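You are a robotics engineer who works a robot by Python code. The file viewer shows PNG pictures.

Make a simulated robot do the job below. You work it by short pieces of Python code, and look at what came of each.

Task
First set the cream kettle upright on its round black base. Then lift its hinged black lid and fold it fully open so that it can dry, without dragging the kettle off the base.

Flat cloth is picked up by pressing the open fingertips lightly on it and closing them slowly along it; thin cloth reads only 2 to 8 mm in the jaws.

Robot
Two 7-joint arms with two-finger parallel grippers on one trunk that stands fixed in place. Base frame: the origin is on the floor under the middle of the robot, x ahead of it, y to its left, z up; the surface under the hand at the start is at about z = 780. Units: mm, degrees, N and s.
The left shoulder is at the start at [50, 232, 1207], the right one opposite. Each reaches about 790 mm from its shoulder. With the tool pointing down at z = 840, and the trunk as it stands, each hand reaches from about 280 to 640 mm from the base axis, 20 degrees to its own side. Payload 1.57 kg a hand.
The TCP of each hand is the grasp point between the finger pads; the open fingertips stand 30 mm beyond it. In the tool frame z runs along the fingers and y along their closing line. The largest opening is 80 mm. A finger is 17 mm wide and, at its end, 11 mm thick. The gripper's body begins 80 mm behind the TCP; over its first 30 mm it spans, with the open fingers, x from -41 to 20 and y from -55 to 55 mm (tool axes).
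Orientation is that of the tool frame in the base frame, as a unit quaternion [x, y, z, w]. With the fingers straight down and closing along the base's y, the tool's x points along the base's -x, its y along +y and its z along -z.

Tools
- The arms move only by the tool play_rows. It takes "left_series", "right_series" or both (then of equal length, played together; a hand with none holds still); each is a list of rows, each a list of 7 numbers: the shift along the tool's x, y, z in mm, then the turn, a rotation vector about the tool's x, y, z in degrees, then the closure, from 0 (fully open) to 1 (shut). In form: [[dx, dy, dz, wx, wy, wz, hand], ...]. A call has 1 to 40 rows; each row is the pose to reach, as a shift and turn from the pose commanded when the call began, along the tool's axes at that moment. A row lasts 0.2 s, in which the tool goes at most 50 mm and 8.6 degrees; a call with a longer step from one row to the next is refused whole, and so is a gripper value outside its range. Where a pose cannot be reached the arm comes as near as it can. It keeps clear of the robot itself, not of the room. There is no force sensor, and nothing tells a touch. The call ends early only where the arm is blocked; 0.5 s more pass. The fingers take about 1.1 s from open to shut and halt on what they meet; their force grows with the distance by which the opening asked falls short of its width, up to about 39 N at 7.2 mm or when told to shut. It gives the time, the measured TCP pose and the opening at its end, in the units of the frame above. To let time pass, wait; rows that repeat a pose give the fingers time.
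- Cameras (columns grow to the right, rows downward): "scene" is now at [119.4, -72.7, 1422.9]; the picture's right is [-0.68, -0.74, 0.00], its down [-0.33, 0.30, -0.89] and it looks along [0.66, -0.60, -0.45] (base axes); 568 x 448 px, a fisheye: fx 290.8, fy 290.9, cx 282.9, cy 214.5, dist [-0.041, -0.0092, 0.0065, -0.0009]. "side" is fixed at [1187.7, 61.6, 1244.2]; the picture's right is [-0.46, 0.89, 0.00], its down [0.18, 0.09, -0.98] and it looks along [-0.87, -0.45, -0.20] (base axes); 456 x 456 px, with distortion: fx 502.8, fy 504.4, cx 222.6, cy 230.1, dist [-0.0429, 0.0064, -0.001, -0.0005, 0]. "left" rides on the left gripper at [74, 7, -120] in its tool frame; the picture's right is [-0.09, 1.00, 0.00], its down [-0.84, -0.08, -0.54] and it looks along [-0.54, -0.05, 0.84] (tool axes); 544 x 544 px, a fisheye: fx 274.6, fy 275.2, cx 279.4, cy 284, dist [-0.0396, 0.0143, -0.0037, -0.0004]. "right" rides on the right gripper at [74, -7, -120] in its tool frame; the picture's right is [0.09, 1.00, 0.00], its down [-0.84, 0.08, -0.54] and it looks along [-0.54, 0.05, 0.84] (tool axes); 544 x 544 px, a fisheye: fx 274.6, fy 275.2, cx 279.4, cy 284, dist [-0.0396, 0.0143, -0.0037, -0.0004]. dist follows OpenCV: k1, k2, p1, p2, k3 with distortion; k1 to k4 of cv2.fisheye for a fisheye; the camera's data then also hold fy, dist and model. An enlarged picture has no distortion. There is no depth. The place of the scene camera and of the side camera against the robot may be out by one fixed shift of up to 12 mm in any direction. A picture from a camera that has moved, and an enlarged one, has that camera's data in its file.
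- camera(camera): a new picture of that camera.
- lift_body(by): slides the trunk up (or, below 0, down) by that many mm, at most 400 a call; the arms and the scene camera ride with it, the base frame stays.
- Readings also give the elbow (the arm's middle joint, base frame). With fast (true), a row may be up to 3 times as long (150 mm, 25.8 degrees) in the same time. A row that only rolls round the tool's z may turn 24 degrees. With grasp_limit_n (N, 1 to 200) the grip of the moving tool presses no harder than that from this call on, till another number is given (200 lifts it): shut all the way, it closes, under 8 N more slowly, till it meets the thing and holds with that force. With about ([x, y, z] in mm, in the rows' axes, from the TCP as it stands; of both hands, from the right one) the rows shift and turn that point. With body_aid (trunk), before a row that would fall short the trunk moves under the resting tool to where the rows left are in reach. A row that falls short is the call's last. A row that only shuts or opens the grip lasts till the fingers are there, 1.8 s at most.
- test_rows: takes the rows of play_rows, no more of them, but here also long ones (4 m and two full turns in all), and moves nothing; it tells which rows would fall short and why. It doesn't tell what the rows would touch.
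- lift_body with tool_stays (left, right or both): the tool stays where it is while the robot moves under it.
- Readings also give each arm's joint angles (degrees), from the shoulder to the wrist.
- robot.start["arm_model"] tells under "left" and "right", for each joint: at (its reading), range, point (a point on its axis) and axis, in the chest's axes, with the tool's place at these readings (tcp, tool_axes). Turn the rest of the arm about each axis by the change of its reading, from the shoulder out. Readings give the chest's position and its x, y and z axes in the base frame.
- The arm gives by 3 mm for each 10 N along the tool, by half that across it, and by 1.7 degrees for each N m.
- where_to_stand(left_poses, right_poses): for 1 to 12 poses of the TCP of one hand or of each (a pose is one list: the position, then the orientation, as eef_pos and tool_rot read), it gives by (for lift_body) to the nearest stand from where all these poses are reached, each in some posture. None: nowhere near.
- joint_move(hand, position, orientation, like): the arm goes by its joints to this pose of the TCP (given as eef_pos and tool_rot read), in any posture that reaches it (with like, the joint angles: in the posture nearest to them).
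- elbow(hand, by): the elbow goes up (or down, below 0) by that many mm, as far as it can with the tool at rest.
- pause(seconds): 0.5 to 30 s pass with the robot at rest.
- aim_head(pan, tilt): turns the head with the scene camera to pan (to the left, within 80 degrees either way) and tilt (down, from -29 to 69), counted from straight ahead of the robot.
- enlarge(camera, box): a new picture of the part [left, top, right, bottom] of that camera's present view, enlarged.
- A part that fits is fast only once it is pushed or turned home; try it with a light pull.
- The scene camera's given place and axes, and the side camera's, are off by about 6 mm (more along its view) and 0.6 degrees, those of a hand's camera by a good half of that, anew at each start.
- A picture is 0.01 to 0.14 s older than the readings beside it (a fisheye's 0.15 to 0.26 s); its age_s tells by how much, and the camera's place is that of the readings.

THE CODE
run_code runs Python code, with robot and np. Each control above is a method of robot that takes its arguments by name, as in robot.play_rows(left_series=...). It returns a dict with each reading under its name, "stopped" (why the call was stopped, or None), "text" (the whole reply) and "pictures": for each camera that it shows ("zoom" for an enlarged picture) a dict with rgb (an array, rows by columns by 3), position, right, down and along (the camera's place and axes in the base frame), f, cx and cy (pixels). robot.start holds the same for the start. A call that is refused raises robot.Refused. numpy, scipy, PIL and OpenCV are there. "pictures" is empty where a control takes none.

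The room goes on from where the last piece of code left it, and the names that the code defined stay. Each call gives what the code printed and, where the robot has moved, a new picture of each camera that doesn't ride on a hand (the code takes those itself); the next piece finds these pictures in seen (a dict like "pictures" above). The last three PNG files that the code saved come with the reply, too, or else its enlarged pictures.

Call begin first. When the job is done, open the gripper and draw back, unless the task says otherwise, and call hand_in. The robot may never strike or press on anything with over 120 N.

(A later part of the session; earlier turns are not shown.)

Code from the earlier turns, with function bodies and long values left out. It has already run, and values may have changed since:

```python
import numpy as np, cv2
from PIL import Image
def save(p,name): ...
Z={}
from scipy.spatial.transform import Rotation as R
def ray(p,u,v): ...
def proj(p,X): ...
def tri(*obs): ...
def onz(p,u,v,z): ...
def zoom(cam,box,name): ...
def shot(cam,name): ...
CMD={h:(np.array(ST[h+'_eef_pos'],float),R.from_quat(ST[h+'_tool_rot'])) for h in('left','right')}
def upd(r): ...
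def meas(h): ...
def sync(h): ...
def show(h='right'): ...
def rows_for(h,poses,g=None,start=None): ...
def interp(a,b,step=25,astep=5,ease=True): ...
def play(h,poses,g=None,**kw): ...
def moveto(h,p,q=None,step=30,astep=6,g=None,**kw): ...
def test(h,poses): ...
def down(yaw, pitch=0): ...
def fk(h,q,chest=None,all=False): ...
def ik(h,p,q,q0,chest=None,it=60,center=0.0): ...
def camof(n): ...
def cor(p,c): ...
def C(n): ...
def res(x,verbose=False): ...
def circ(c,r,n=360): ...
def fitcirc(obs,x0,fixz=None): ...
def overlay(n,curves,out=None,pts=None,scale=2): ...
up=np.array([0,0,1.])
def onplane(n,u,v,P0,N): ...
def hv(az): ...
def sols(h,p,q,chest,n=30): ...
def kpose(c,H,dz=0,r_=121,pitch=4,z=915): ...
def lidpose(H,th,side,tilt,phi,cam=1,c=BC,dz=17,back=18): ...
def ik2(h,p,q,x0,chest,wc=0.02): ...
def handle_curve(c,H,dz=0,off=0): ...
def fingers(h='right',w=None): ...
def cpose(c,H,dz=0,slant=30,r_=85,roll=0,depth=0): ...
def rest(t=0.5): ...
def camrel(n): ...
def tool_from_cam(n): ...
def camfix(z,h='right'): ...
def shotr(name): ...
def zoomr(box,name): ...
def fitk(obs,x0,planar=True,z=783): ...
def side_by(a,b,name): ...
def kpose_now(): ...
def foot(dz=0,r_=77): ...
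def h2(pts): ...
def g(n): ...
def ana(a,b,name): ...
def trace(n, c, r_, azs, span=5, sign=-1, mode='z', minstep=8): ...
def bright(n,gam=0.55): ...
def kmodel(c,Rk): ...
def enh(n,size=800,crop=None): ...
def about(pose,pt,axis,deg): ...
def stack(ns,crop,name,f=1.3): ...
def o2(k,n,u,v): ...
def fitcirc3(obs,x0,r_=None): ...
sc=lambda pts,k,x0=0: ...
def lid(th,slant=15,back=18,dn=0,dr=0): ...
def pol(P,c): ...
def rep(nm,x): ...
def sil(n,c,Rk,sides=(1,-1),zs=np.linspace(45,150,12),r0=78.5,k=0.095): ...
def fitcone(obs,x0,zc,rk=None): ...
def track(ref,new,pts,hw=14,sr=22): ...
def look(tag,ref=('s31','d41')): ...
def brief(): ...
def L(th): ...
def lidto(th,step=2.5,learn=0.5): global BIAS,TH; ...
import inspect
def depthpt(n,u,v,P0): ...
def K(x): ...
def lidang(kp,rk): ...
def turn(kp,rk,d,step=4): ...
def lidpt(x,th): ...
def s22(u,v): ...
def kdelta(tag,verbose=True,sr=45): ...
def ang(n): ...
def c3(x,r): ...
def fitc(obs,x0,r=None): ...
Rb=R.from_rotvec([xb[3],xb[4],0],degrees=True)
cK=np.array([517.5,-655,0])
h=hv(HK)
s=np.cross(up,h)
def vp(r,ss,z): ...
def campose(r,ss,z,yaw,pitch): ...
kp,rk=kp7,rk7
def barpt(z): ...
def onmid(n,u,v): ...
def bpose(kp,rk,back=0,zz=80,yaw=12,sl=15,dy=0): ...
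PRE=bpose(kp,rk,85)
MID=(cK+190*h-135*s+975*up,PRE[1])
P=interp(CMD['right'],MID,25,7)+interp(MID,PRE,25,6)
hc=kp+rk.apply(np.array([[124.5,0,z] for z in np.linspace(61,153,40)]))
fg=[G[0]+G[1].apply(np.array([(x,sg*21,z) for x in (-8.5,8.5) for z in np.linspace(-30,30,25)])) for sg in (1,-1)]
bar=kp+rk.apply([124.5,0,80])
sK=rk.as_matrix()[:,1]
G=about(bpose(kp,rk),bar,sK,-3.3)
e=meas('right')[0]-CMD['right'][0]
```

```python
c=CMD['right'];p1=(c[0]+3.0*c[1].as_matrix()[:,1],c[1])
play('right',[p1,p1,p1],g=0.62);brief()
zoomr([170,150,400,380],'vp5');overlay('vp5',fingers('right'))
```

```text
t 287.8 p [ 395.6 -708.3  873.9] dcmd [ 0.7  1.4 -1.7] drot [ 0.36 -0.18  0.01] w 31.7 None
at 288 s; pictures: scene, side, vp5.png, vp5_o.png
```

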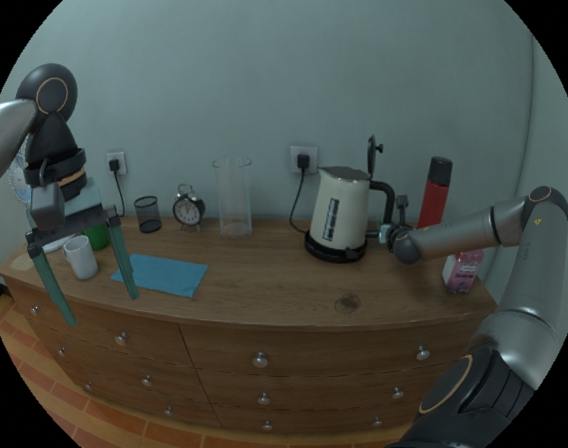

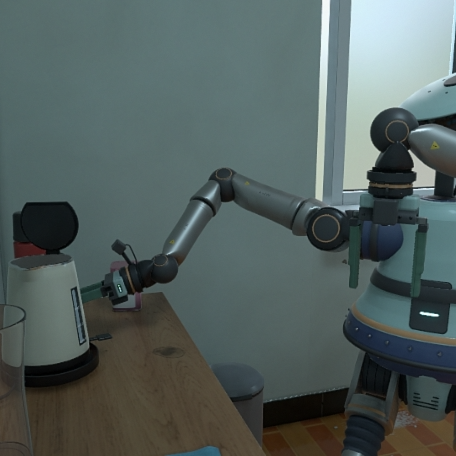

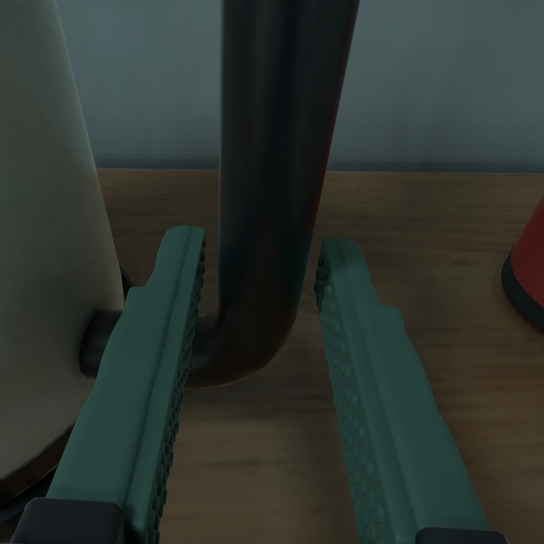

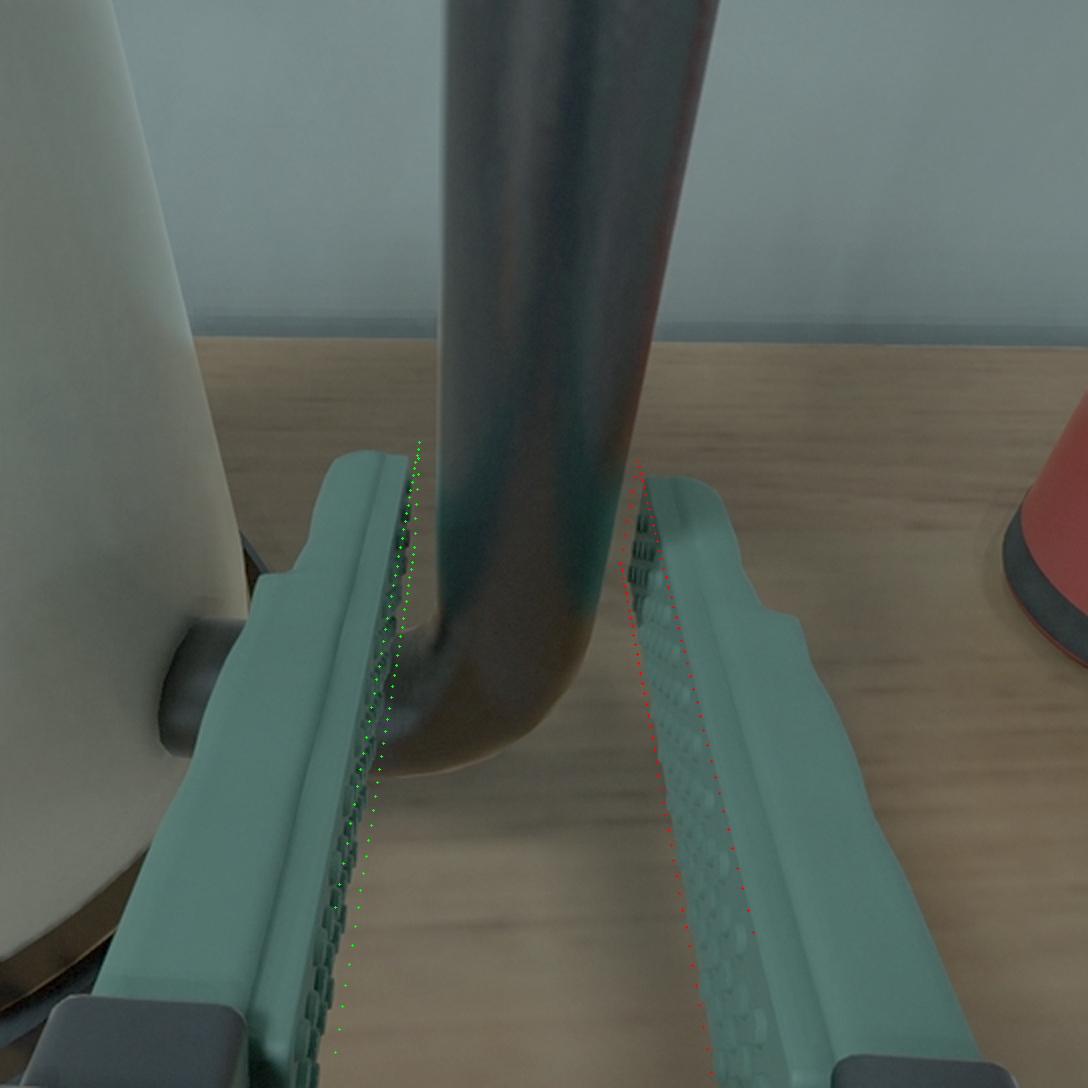

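```python
c=CMD['right'];piv=kp+rk.apply([-70,0,0]);ax=Rb.apply([0,0,1])
P=[c]+[about((c[0]+0.5*t*up,c[1]),piv,ax,-5.3*t) for t in (0.15,0.45,0.75,0.95,1)]
play('right',P,g=1.0,grasp_limit_n=15);brief()
look('w1');kp9,rk9=kdelta('w1',False)
zoom('scene',[288,195,368,275],'sbw1');zoom('side',[0,310,110,420],'dbw1')
Image.fromarray(np.concatenate([bright('sbu4'),bright('sbw1')],1)).save('cmp.png')
Image.fromarray(cv2.resize(np.concatenate([bright('dbu4'),bright('dbw1')],1),None,fx=1.5,fy=1.5,interpolation=cv2.INTER_CUBIC)).save('cmp2.png')
shotr('rw1')
```

```text
t 290.1 p [ 389.7 -690.4  875.2] dcmd [ 1.7  1.9 -1.4] drot [0.28 0.31 0.22] w 22.6 None
   scene {'gtop': (11.0, 5.8), 'gbot': (9.4, 5.8), 'switch': (3.8, 11.3), 'baseL': (9.7, 9.4), 'baseR': (21.3, 7.4), 'socket': (-0.1, -1.0)}
   side  {'knob': (-16.3, 0.9), 'gtop': (13.1, -2.6), 'switch': (15.5, -1.1), 'baseR': (20.2, -6.6), 'baseN': (13.7, -8.0)}
kp [ 517.1 -651.5  800.5] rk [-158.7    4.    -0.5] dhinge(k) [ 14.5 -13.6  -0.7]
at 290 s; pictures: scene, side, cmp.png, cmp2.png, rw1.png
```

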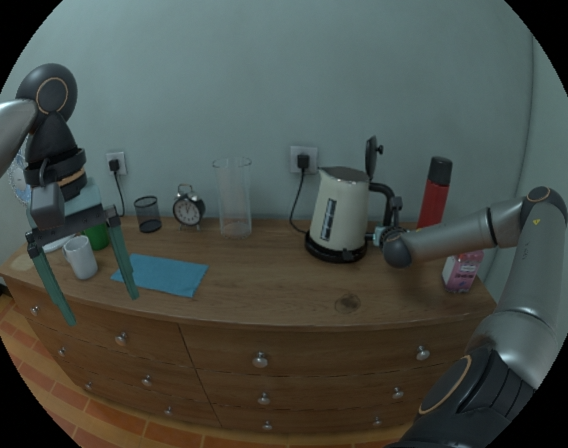

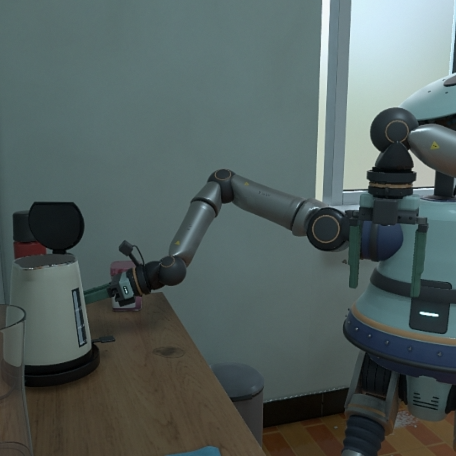

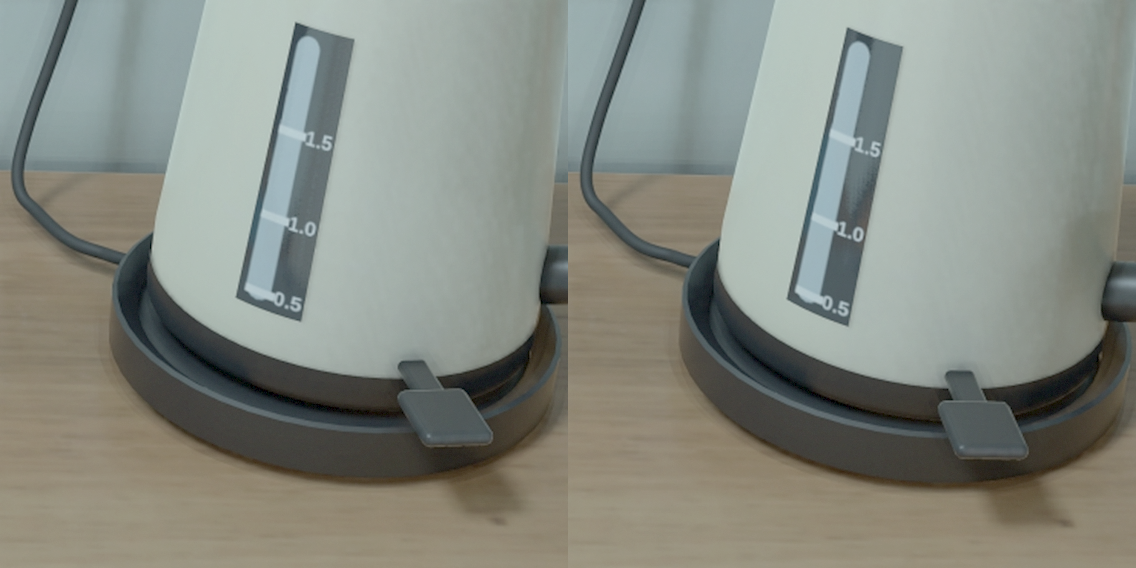

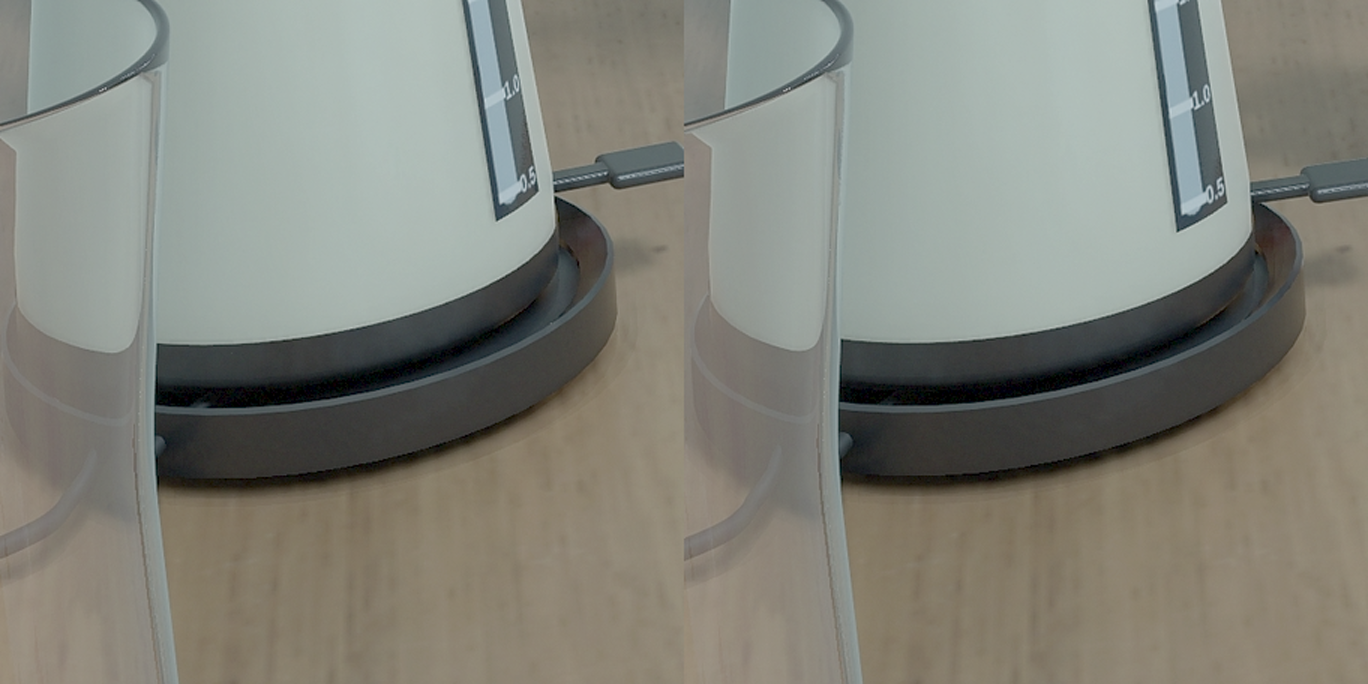

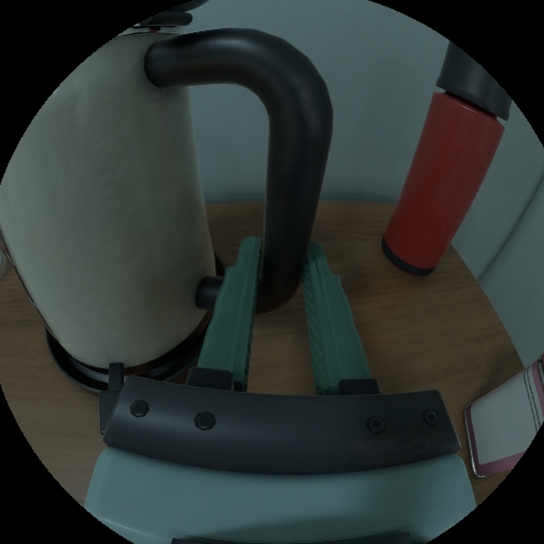

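```python
c=CMD['right'];piv=kp9+rk9.apply([-70,0,0]);dv=hv(130)
P=[about((c[0]+(2.5*dv+0.7*up)*t,c[1]),piv,ax,-2.0*t) for t in (0.4,0.85,1)]
play('right',P,g=1.0);brief()
look('w2');kp10,rk10=kdelta('w2',False)
zoom('scene',[288,195,368,275],'sbw2');zoom('side',[0,310,110,420],'dbw2')
Image.fromarray(np.concatenate([bright('sbw1'),bright('sbw2')],1)).save('cmp.png')
Image.fromarray(cv2.resize(np.concatenate([bright('dbw1'),bright('dbw2')],1),None,fx=1.5,fy=1.5,interpolation=cv2.INTER_CUBIC)).save('cmp2.png')
```

```text
t 290.8 p [ 385.  -681.2  875.2] dcmd [ 0.7  2.3 -2.3] drot [0.35 0.27 0.13] w 23.0 None
   scene {'gtop': (5.9, 6.9), 'gbot': (3.7, 6.5), 'switch': (19.8, 21.2), 'baseL': (9.8, 9.4), 'baseR': (21.1, 8.0), 'socket': (0.0, -1.3)}
   side  {'knob': (-16.0, 0.9), 'gtop': (16.3, -0.9), 'switch': (19.7, 2.9), 'baseR': (20.7, -6.4), 'baseN': (21.1, -8.8)}
kp [ 517.1 -649.4  801.6] rk [-161.     4.5    0.4] dhinge(k) [ 14.8 -21.8  -0.6]
at 291 s; pictures: scene, side, dbw2.png, cmp.png, cmp2.png
```

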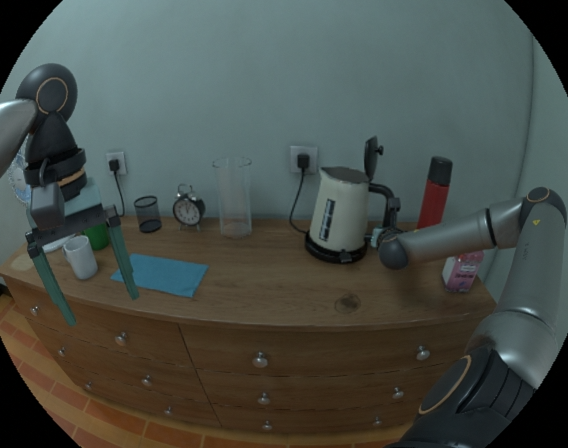

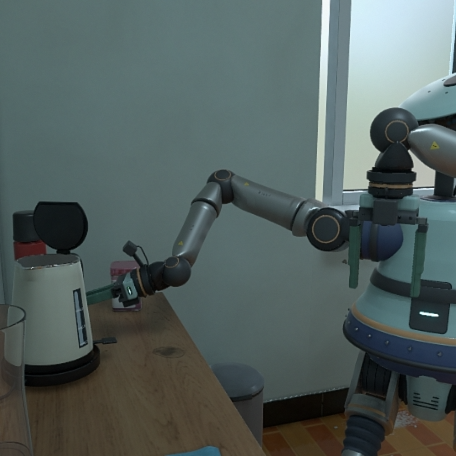

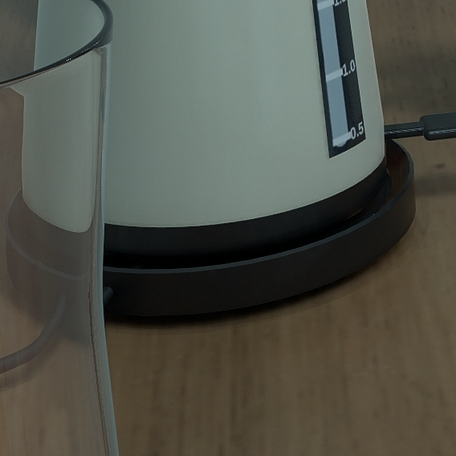

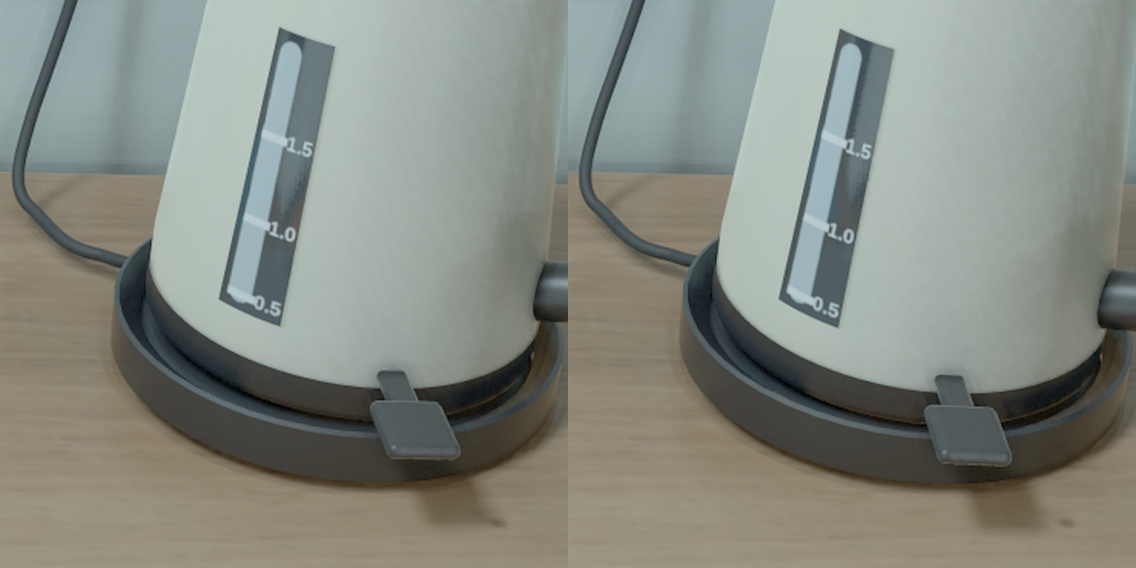

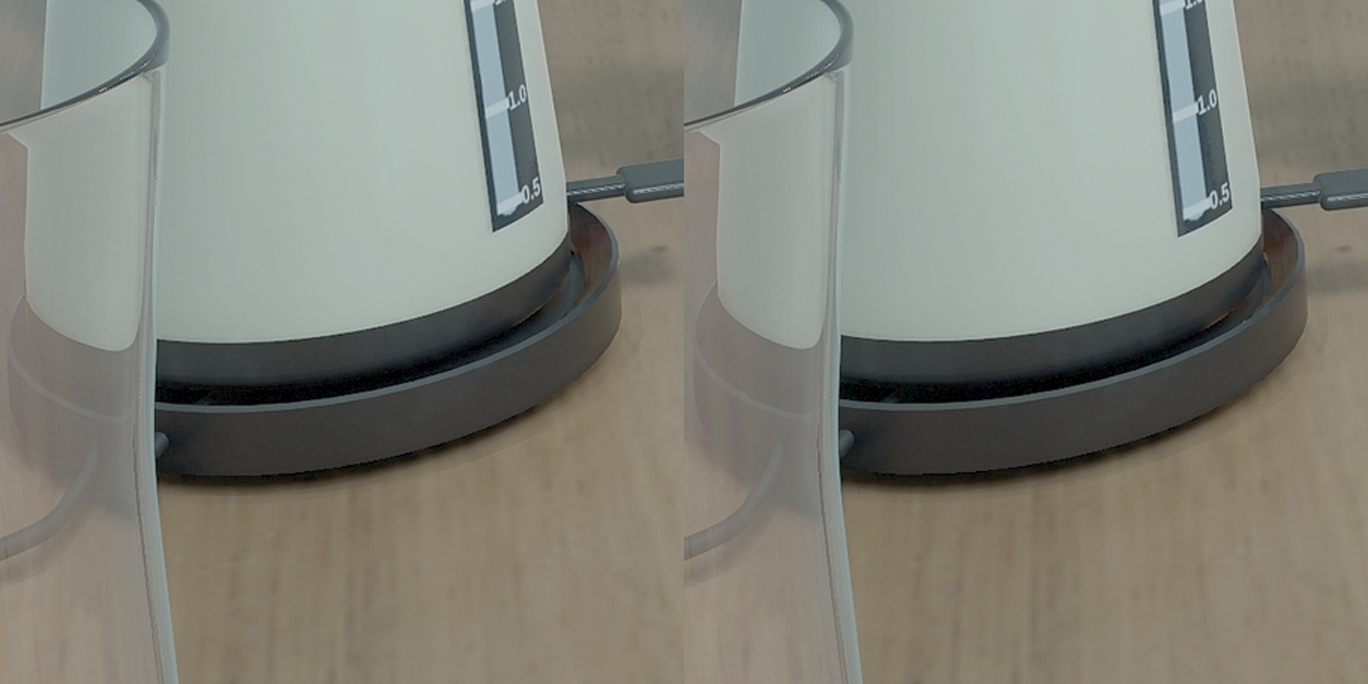

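```python
c=CMD['right']
play('right',[c,c],g=0.48);brief()
zoomr([170,150,400,380],'vp6')
look('w3');kp11,rk11=kdelta('w3',False)
zoom('scene',[288,195,368,275],'sbw3');zoom('side',[0,310,110,420],'dbw3')
Image.fromarray(np.concatenate([bright('sbw2'),bright('sbw3')],1)).save('cmp.png')
Image.fromarray(cv2.resize(np.concatenate([bright('dbw2'),bright('dbw3')],1),None,fx=1.5,fy=1.5,interpolation=cv2.INTER_CUBIC)).save('cmp2.png')
save(Z['vp6'],'cmp3.png')
```

```text
t 291.8 p [ 385.3 -681.   877.6] dcmd [1.  2.5 0.1] drot [ 0.15 -0.08  0.14] w 41.9 None
   scene {'gtop': (5.8, 7.6), 'gbot': (3.3, 6.8), 'switch': (-8.0, 15.0), 'baseL': (9.9, 9.2), 'baseR': (21.4, 8.2), 'socket': (0.1, -1.0)}
   side  {'knob': (-13.8, 0.9), 'gtop': (16.1, -1.0), 'switch': (18.4, 3.1), 'baseR': (21.2, -6.6), 'baseN': (21.3, -8.9)}
kp [ 515.7 -648.4  800.7] rk [-161.6    4.2   -0.3] dhinge(k) [ 14.6 -21.6  -1. ]
at 292 s; pictures: scene, side, cmp.png, cmp2.png, cmp3.png
```

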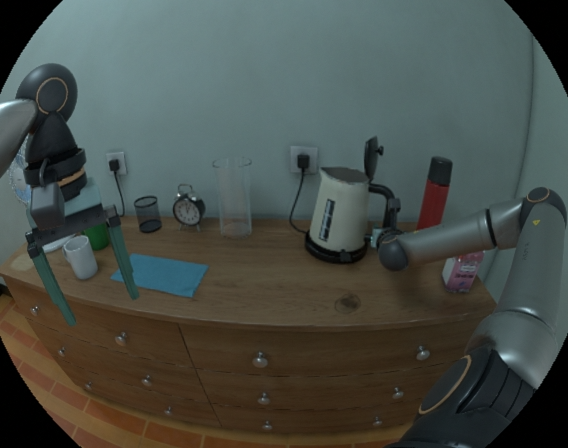

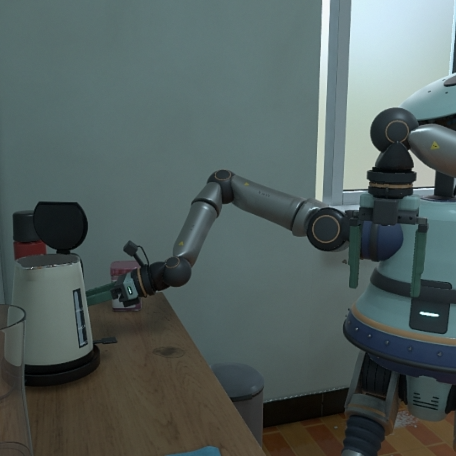

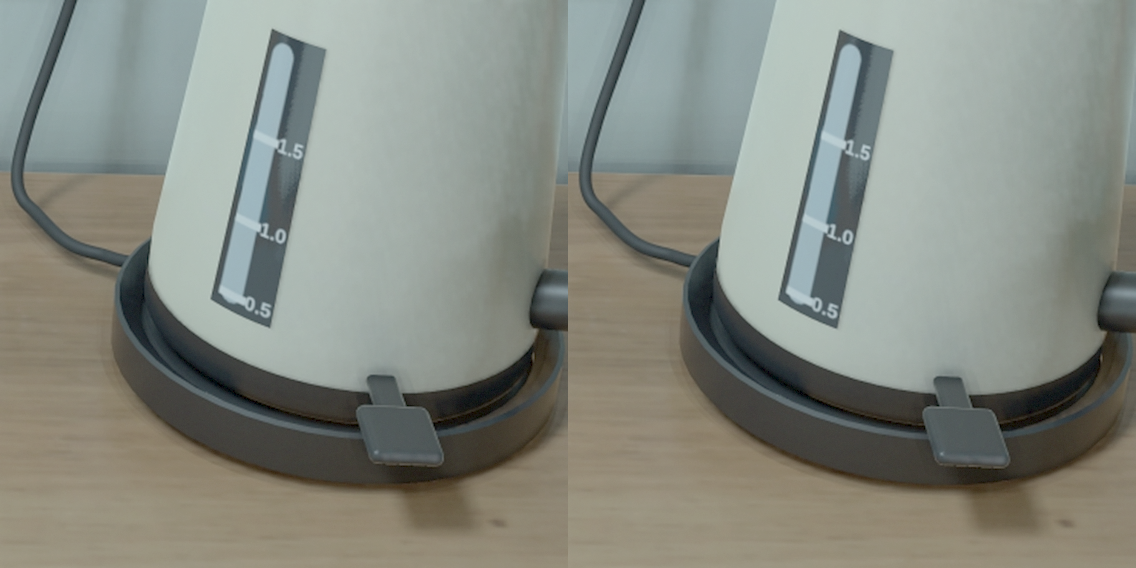

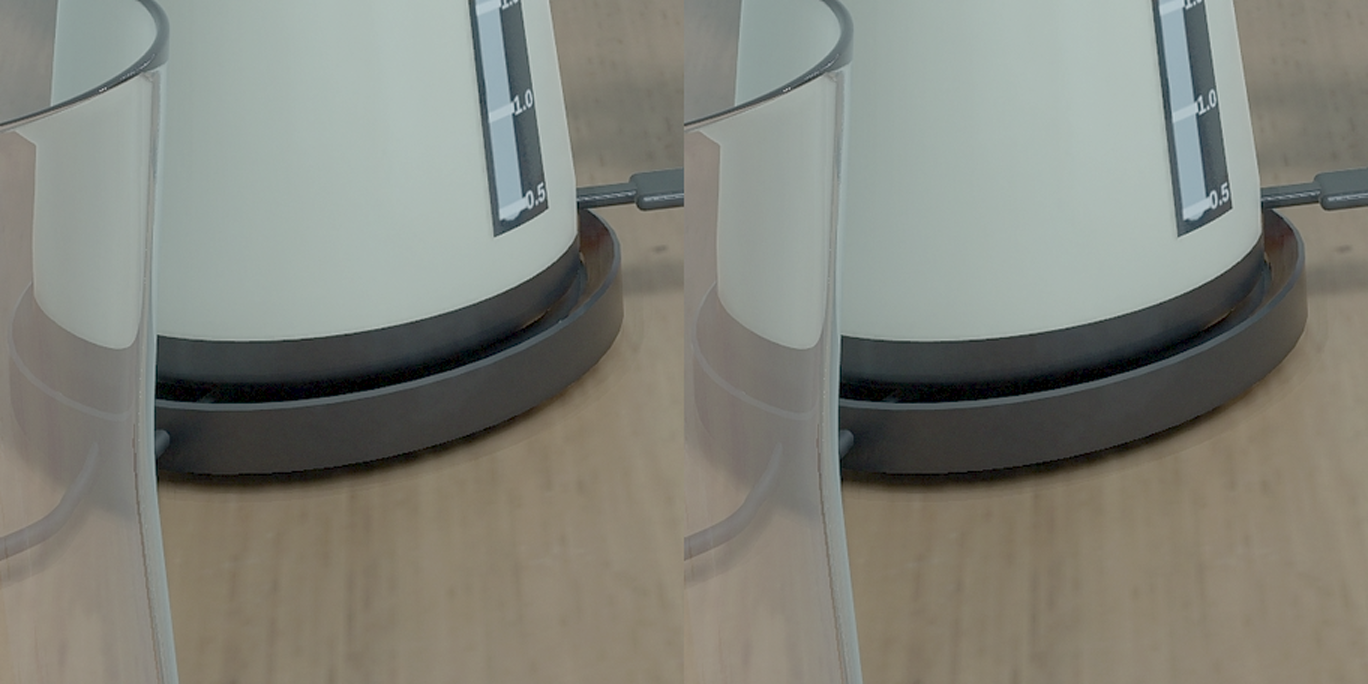

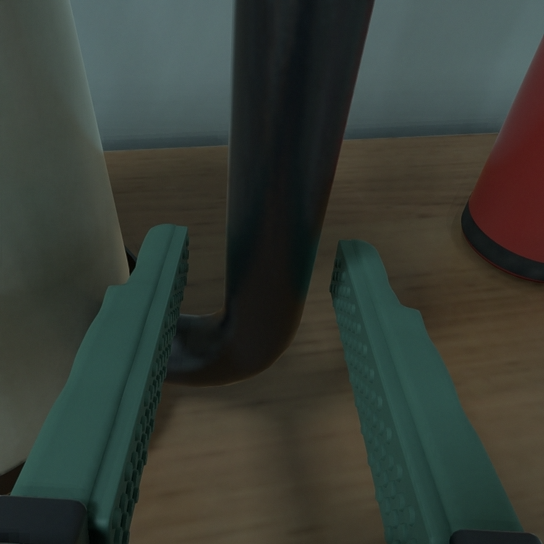

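```python
c=CMD['right'];tz=c[1].as_matrix()[:,2]
P=interp(c,(c[0]-110*tz,c[1]),25)
print(test('right',P));play('right',P);brief()
r=robot.pause(seconds=8);upd(r)
look('w4');kp12,rk12=kdelta('w4',False)
zoom('scene',[300,120,420,240],'sw4w');zoom('scene',[288,195,368,275],'sbw4');zoom('side',[0,310,110,420],'dbw4');shotr('rw4')
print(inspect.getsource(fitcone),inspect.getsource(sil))
```

```text
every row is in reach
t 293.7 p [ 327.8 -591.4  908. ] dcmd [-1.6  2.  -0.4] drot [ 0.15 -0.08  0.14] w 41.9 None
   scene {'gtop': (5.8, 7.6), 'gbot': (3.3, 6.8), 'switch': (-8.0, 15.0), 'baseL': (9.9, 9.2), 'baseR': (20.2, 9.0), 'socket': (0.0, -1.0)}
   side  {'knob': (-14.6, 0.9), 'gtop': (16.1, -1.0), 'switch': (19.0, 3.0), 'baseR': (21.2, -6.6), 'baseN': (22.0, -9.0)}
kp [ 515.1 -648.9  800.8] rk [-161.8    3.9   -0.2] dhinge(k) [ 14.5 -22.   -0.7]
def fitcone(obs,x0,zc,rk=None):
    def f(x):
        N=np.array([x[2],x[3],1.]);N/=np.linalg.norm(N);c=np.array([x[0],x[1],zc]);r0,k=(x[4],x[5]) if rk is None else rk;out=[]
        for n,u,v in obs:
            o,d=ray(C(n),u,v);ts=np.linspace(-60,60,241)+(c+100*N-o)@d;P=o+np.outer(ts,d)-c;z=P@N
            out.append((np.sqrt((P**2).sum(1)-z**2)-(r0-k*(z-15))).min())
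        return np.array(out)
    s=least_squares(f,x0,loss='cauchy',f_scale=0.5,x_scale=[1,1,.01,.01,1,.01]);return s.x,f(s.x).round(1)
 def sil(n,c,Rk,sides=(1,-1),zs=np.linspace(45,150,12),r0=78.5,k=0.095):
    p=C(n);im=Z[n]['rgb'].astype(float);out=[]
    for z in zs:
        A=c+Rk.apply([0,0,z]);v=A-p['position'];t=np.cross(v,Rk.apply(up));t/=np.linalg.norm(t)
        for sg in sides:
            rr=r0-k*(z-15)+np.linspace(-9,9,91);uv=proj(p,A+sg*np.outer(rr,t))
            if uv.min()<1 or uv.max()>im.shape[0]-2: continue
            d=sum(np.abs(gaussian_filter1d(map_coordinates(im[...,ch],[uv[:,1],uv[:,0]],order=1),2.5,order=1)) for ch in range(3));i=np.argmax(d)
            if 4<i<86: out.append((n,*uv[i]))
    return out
at 302 s; pictures: scene, side, sbw4.png, dbw4.png, rw4.png
```

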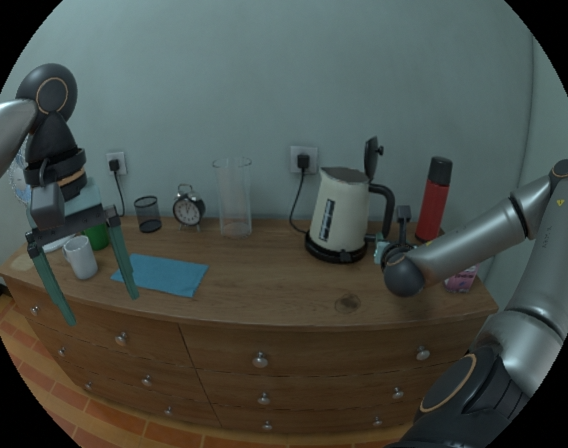

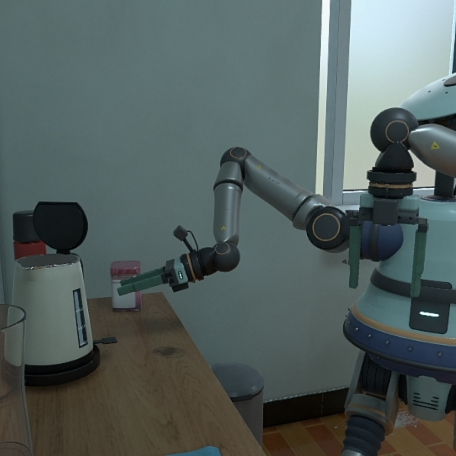

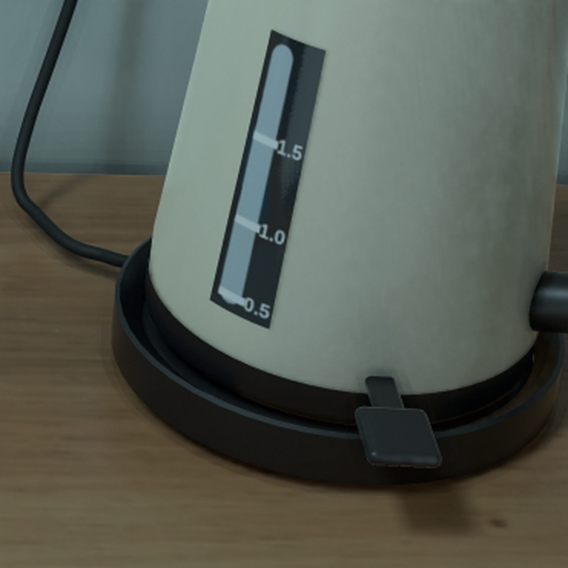

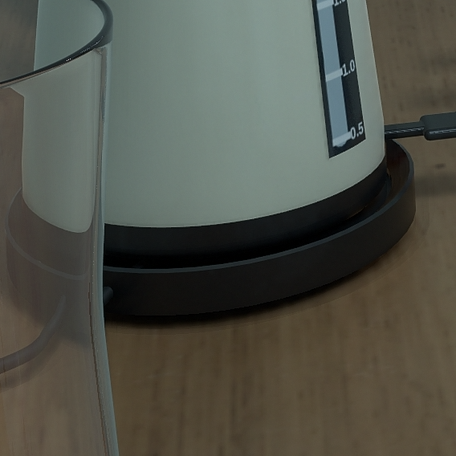

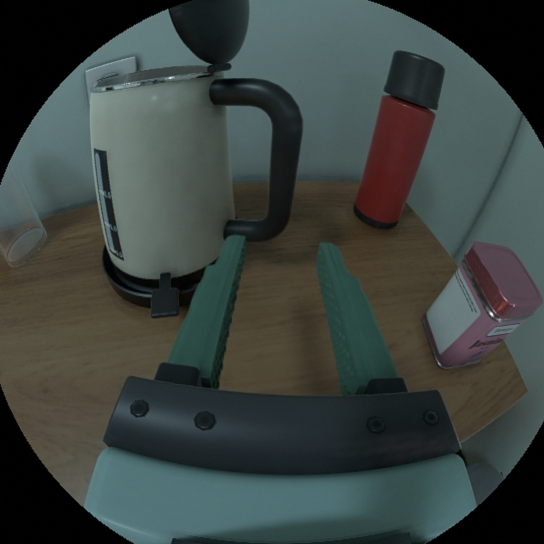

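```python
zoomr([70,0,330,260],'vw4')
ob=sil('s_w4',kp12,rk12)+sil('d_w4',kp12,rk12,sides=(1,-1),zs=np.linspace(125,180,8))+sil('vw4',kp12,rk12,zs=np.linspace(70,150,10))
x,e=fitcone(ob,[*kp12[:2],-0.06,-0.02,78.5,0.095],800.8);print(x.round(3),'tilt',np.degrees(np.arctan(np.hypot(x[2],x[3]))).round(2),e)
ob=sil('s_w4',kp12,rk12)+sil('d_w4',kp12,rk12,sides=(1,-1),zs=np.linspace(125,180,8))
x,e=fitcone(ob,[*kp12[:2],-0.06,-0.02,78.5,0.095],800.8);print(x.round(3),'tilt',np.degrees(np.arctan(np.hypot(x[2],x[3]))).round(2))
zoom('side',[0,180,110,290],'dw4w')
Image.fromarray(cv2.resize(bright('sw4w')[60:360,40:440],None,fx=2.2,fy=2.2,interpolation=cv2.INTER_CUBIC)).save('cmp.png')
Image.fromarray(cv2.resize(bright('dw4w'),None,fx=2,fy=2,interpolation=cv2.INTER_CUBIC)).save('cmp2.png')
overlay('vw4',kmodel(kp12,rk12))
```

```text
[ 5.13450e+02 -6.48519e+02 -4.80000e-02 -3.70000e-02  7.79590e+01
  9.50000e-02] tilt 3.46 [ 2.7  0.1  2.5  0.   2.4 -0.   2.1  0.1  2.2  0.   2.1 -0.   2.  -0.1
  1.7 -0.1  0.1 -0.2  0.  -0.1  0.1 -0.1  0.2  0.   0.2  1.3  0.2  0.9
  0.1  0.8  0.1  0.6  0.   0.5  0.2  0.1  0.2 -0.  -0.1 -0.6 -0.2 -8.1
 -0.5 -2.2 -0.8 -7.8 -0.9 -7.7 -1.1 -7.7 -0.8 -7.6 -0.6 -7.4 -0.9 -2.5
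 -1.2 -0.2 -1.  -0.1]
[ 5.13342e+02 -6.51769e+02 -4.80000e-02 -1.70000e-02  7.98950e+01
  1.07000e-01] tilt 2.89
at 302 s; pictures: cmp.png, cmp2.png, vw4_o.png
```

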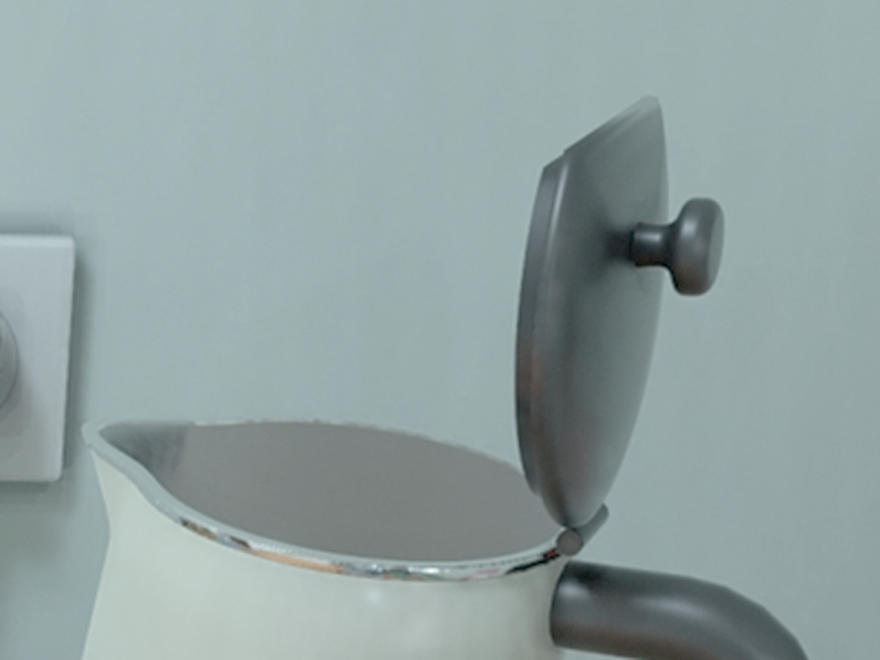

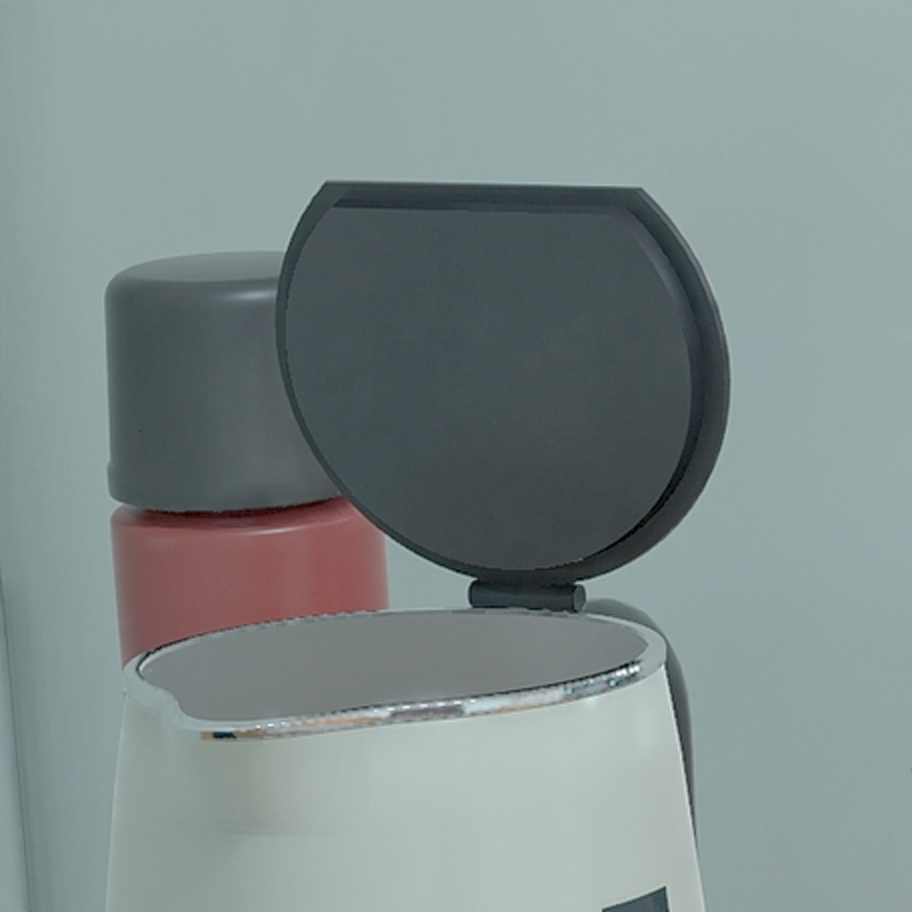

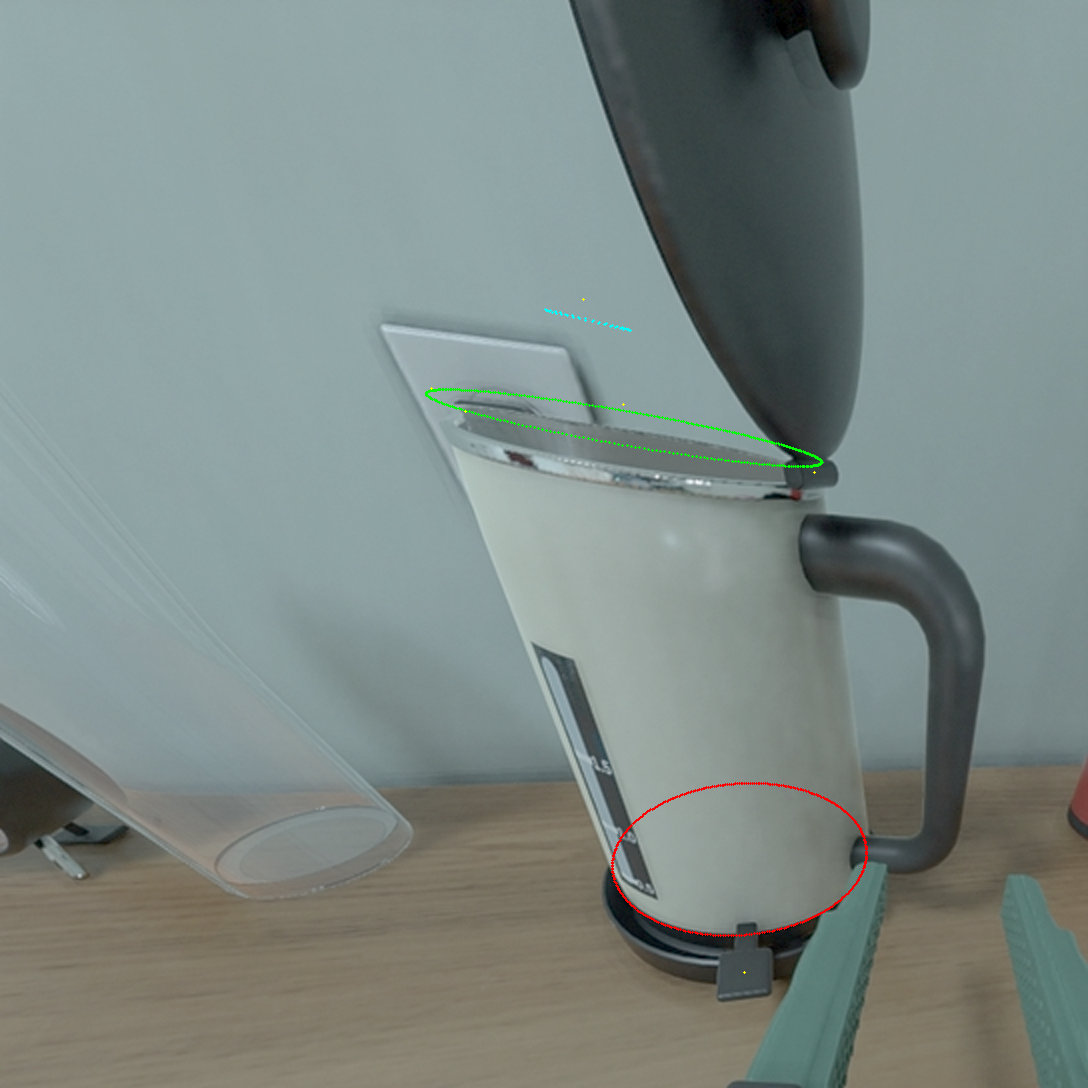

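```python
pts={'lidR':(s22(568,153),(640/2,187/2)),'lidL':(s22(654,97),(326/2,181/2)),'hingeR':(s22(568,542),(580/2,598/2)),'spout':(s22(84,430),(205/2,731/2))}
T={k:tri((C('sw4w'),*a),(C('dw4w'),*b)) for k,(a,b) in pts.items()};print(T)
mid=(T['lidR'][0]+T['lidL'][0])/2;s_=T['lidL'][0]-T['lidR'][0];s_/=np.linalg.norm(s_);hg=T['hingeR'][0]+14*s_
a=mid-hg;b=T['spout'][0]-hg
for v in (a,b): v-=(v@s_)*s_
print('lid angle',np.degrees(np.arccos(a@b/np.linalg.norm(a)/np.linalg.norm(b)))-3.76,'(at the stop, under load: 78.4)')
c=CMD['right'];tz=c[1].as_matrix()[:,2]
tg=(c[0]-50*tz+90*up,c[1]);P=interp(c,tg,25);t_=test('right',P);print(t_)
if 'every row' in t_:
    play('right',P,g=0.0,grasp_limit_n=200);brief()
    r=robot.pause(seconds=15);upd(r)
    look('w5');kp13,rk13=kdelta('w5',False)
    zoom('scene',[300,120,420,240],'sw5w');print(track('sw4w','sw5w',{'lidtop':(320,115),'knob':(358,172),'hinge':(298,306),'spout':(85,256)}))
    shot('scene','sfin');shot('side','dfin')
    print([k for k in Z if k.startswith('d')][:12])
    Image.fromarray(np.hstack([robot.start['pictures']['side']['rgb'],Z['dfin']['rgb']])).save('cmp.png')
    Image.fromarray(np.hstack([robot.start['pictures']['scene']['rgb'],Z['sfin']['rgb']])).save('cmp2.png')
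    save(Z['sw5w'],'cmp3.png')
```

```text
{'lidR': (array([ 439.3, -632.7, 1102.9]), [2.0, 2.0]), 'lidL': (array([ 462.5, -711.5, 1102.4]), [1.7, 1.7]), 'hingeR': (array([ 439. , -659.8,  999.3]), [1.0, 1.0]), 'spout': (array([ 579.4, -632.8, 1002.6]), [1.8, 1.8])}
lid angle 80.48768173299983 (at the stop, under load: 78.4)
every row is in reach
t 303.5 p [ 305.1 -550.4 1013.8] dcmd [0.7 2.  1.4] drot [ 0.2  -0.04  0.32] w 79.9 None
   scene {'gtop': (5.4, 7.2), 'gbot': (3.4, 6.7), 'switch': (0.8, 21.0), 'baseL': (10.0, 9.1), 'baseR': (20.7, 8.0), 'socket': (0.1, -1.2)}
   side  {'knob': (-15.0, 0.9), 'gtop': (16.0, -1.0), 'switch': (18.9, 3.0), 'baseR': (21.2, -6.5), 'baseN': (21.4, -8.9)}
kp [ 514.7 -649.6  800.8] rk [-1.62e+02  3.80e+00 -1.00e-01] dhinge(k) [ 14.5 -22.2  -0.4]
{'lidtop': (-0.2, -0.1), 'knob': (0.0, -0.1), 'hinge': (-0.0, -0.1), 'spout': (0.0, -0.2)}
['d1', 'd2', 'd3', 'd4', 'd5', 'd6', 'd7', 'd8', 'd9', 'd10', 'd11', 'd12']
at 318 s; pictures: scene, side, cmp.png, cmp2.png, cmp3.png
```

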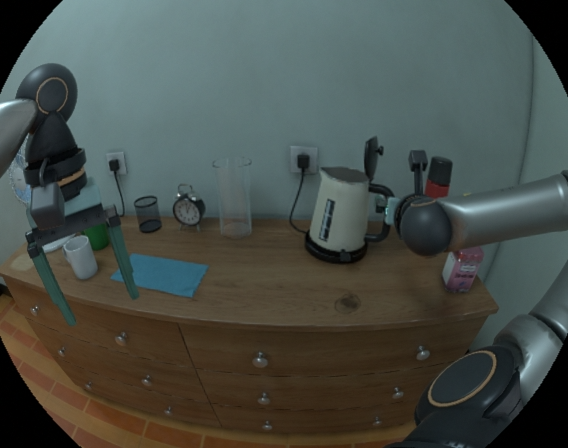

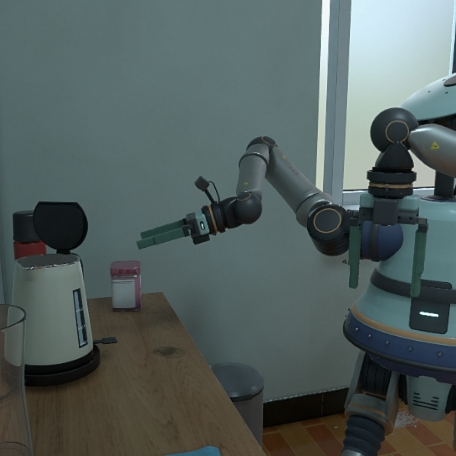

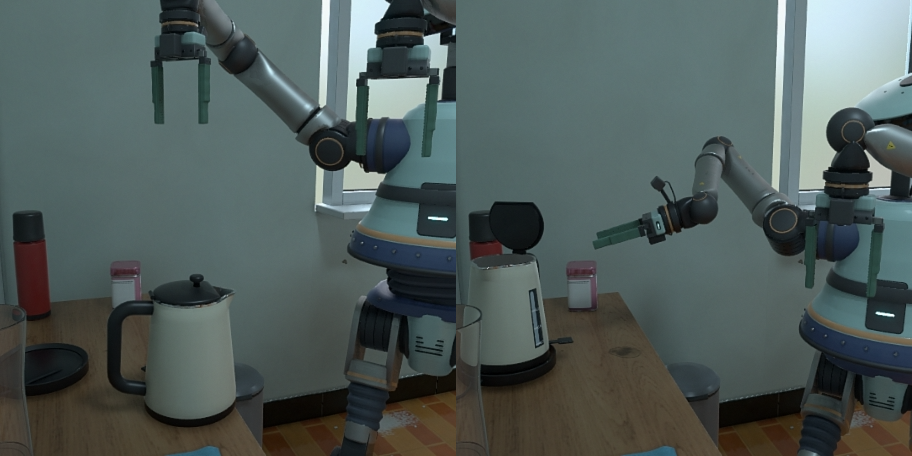

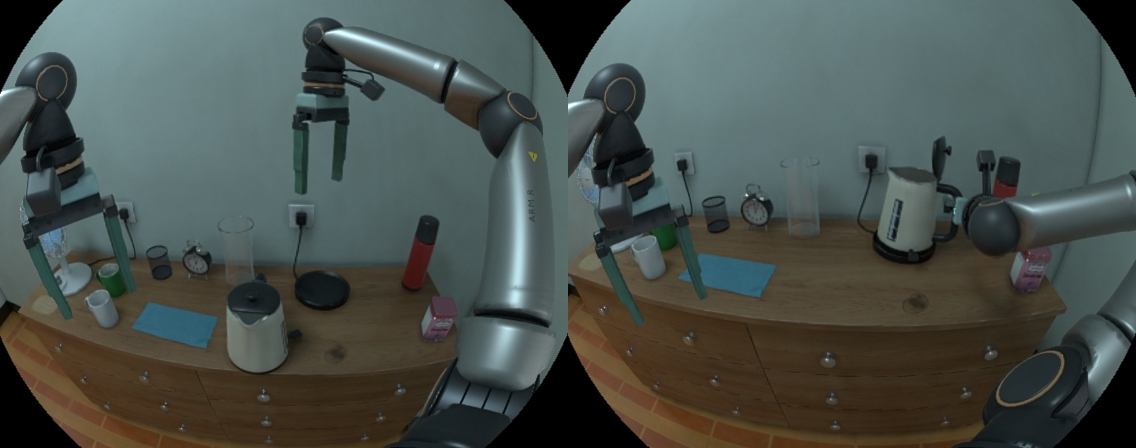

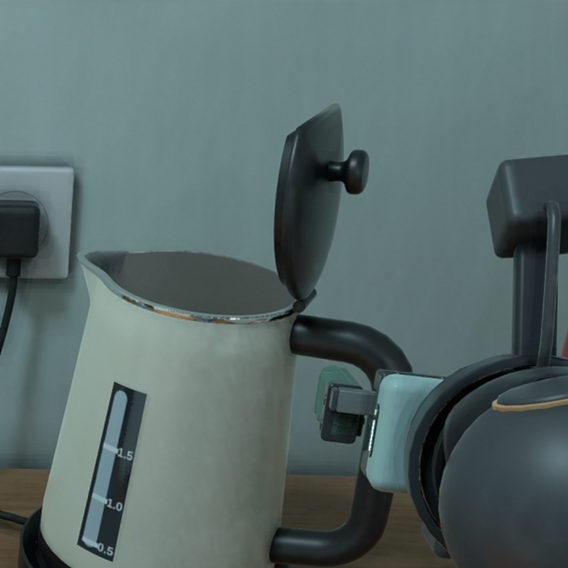

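Request:
hand_in()

```text
Handed in.
```

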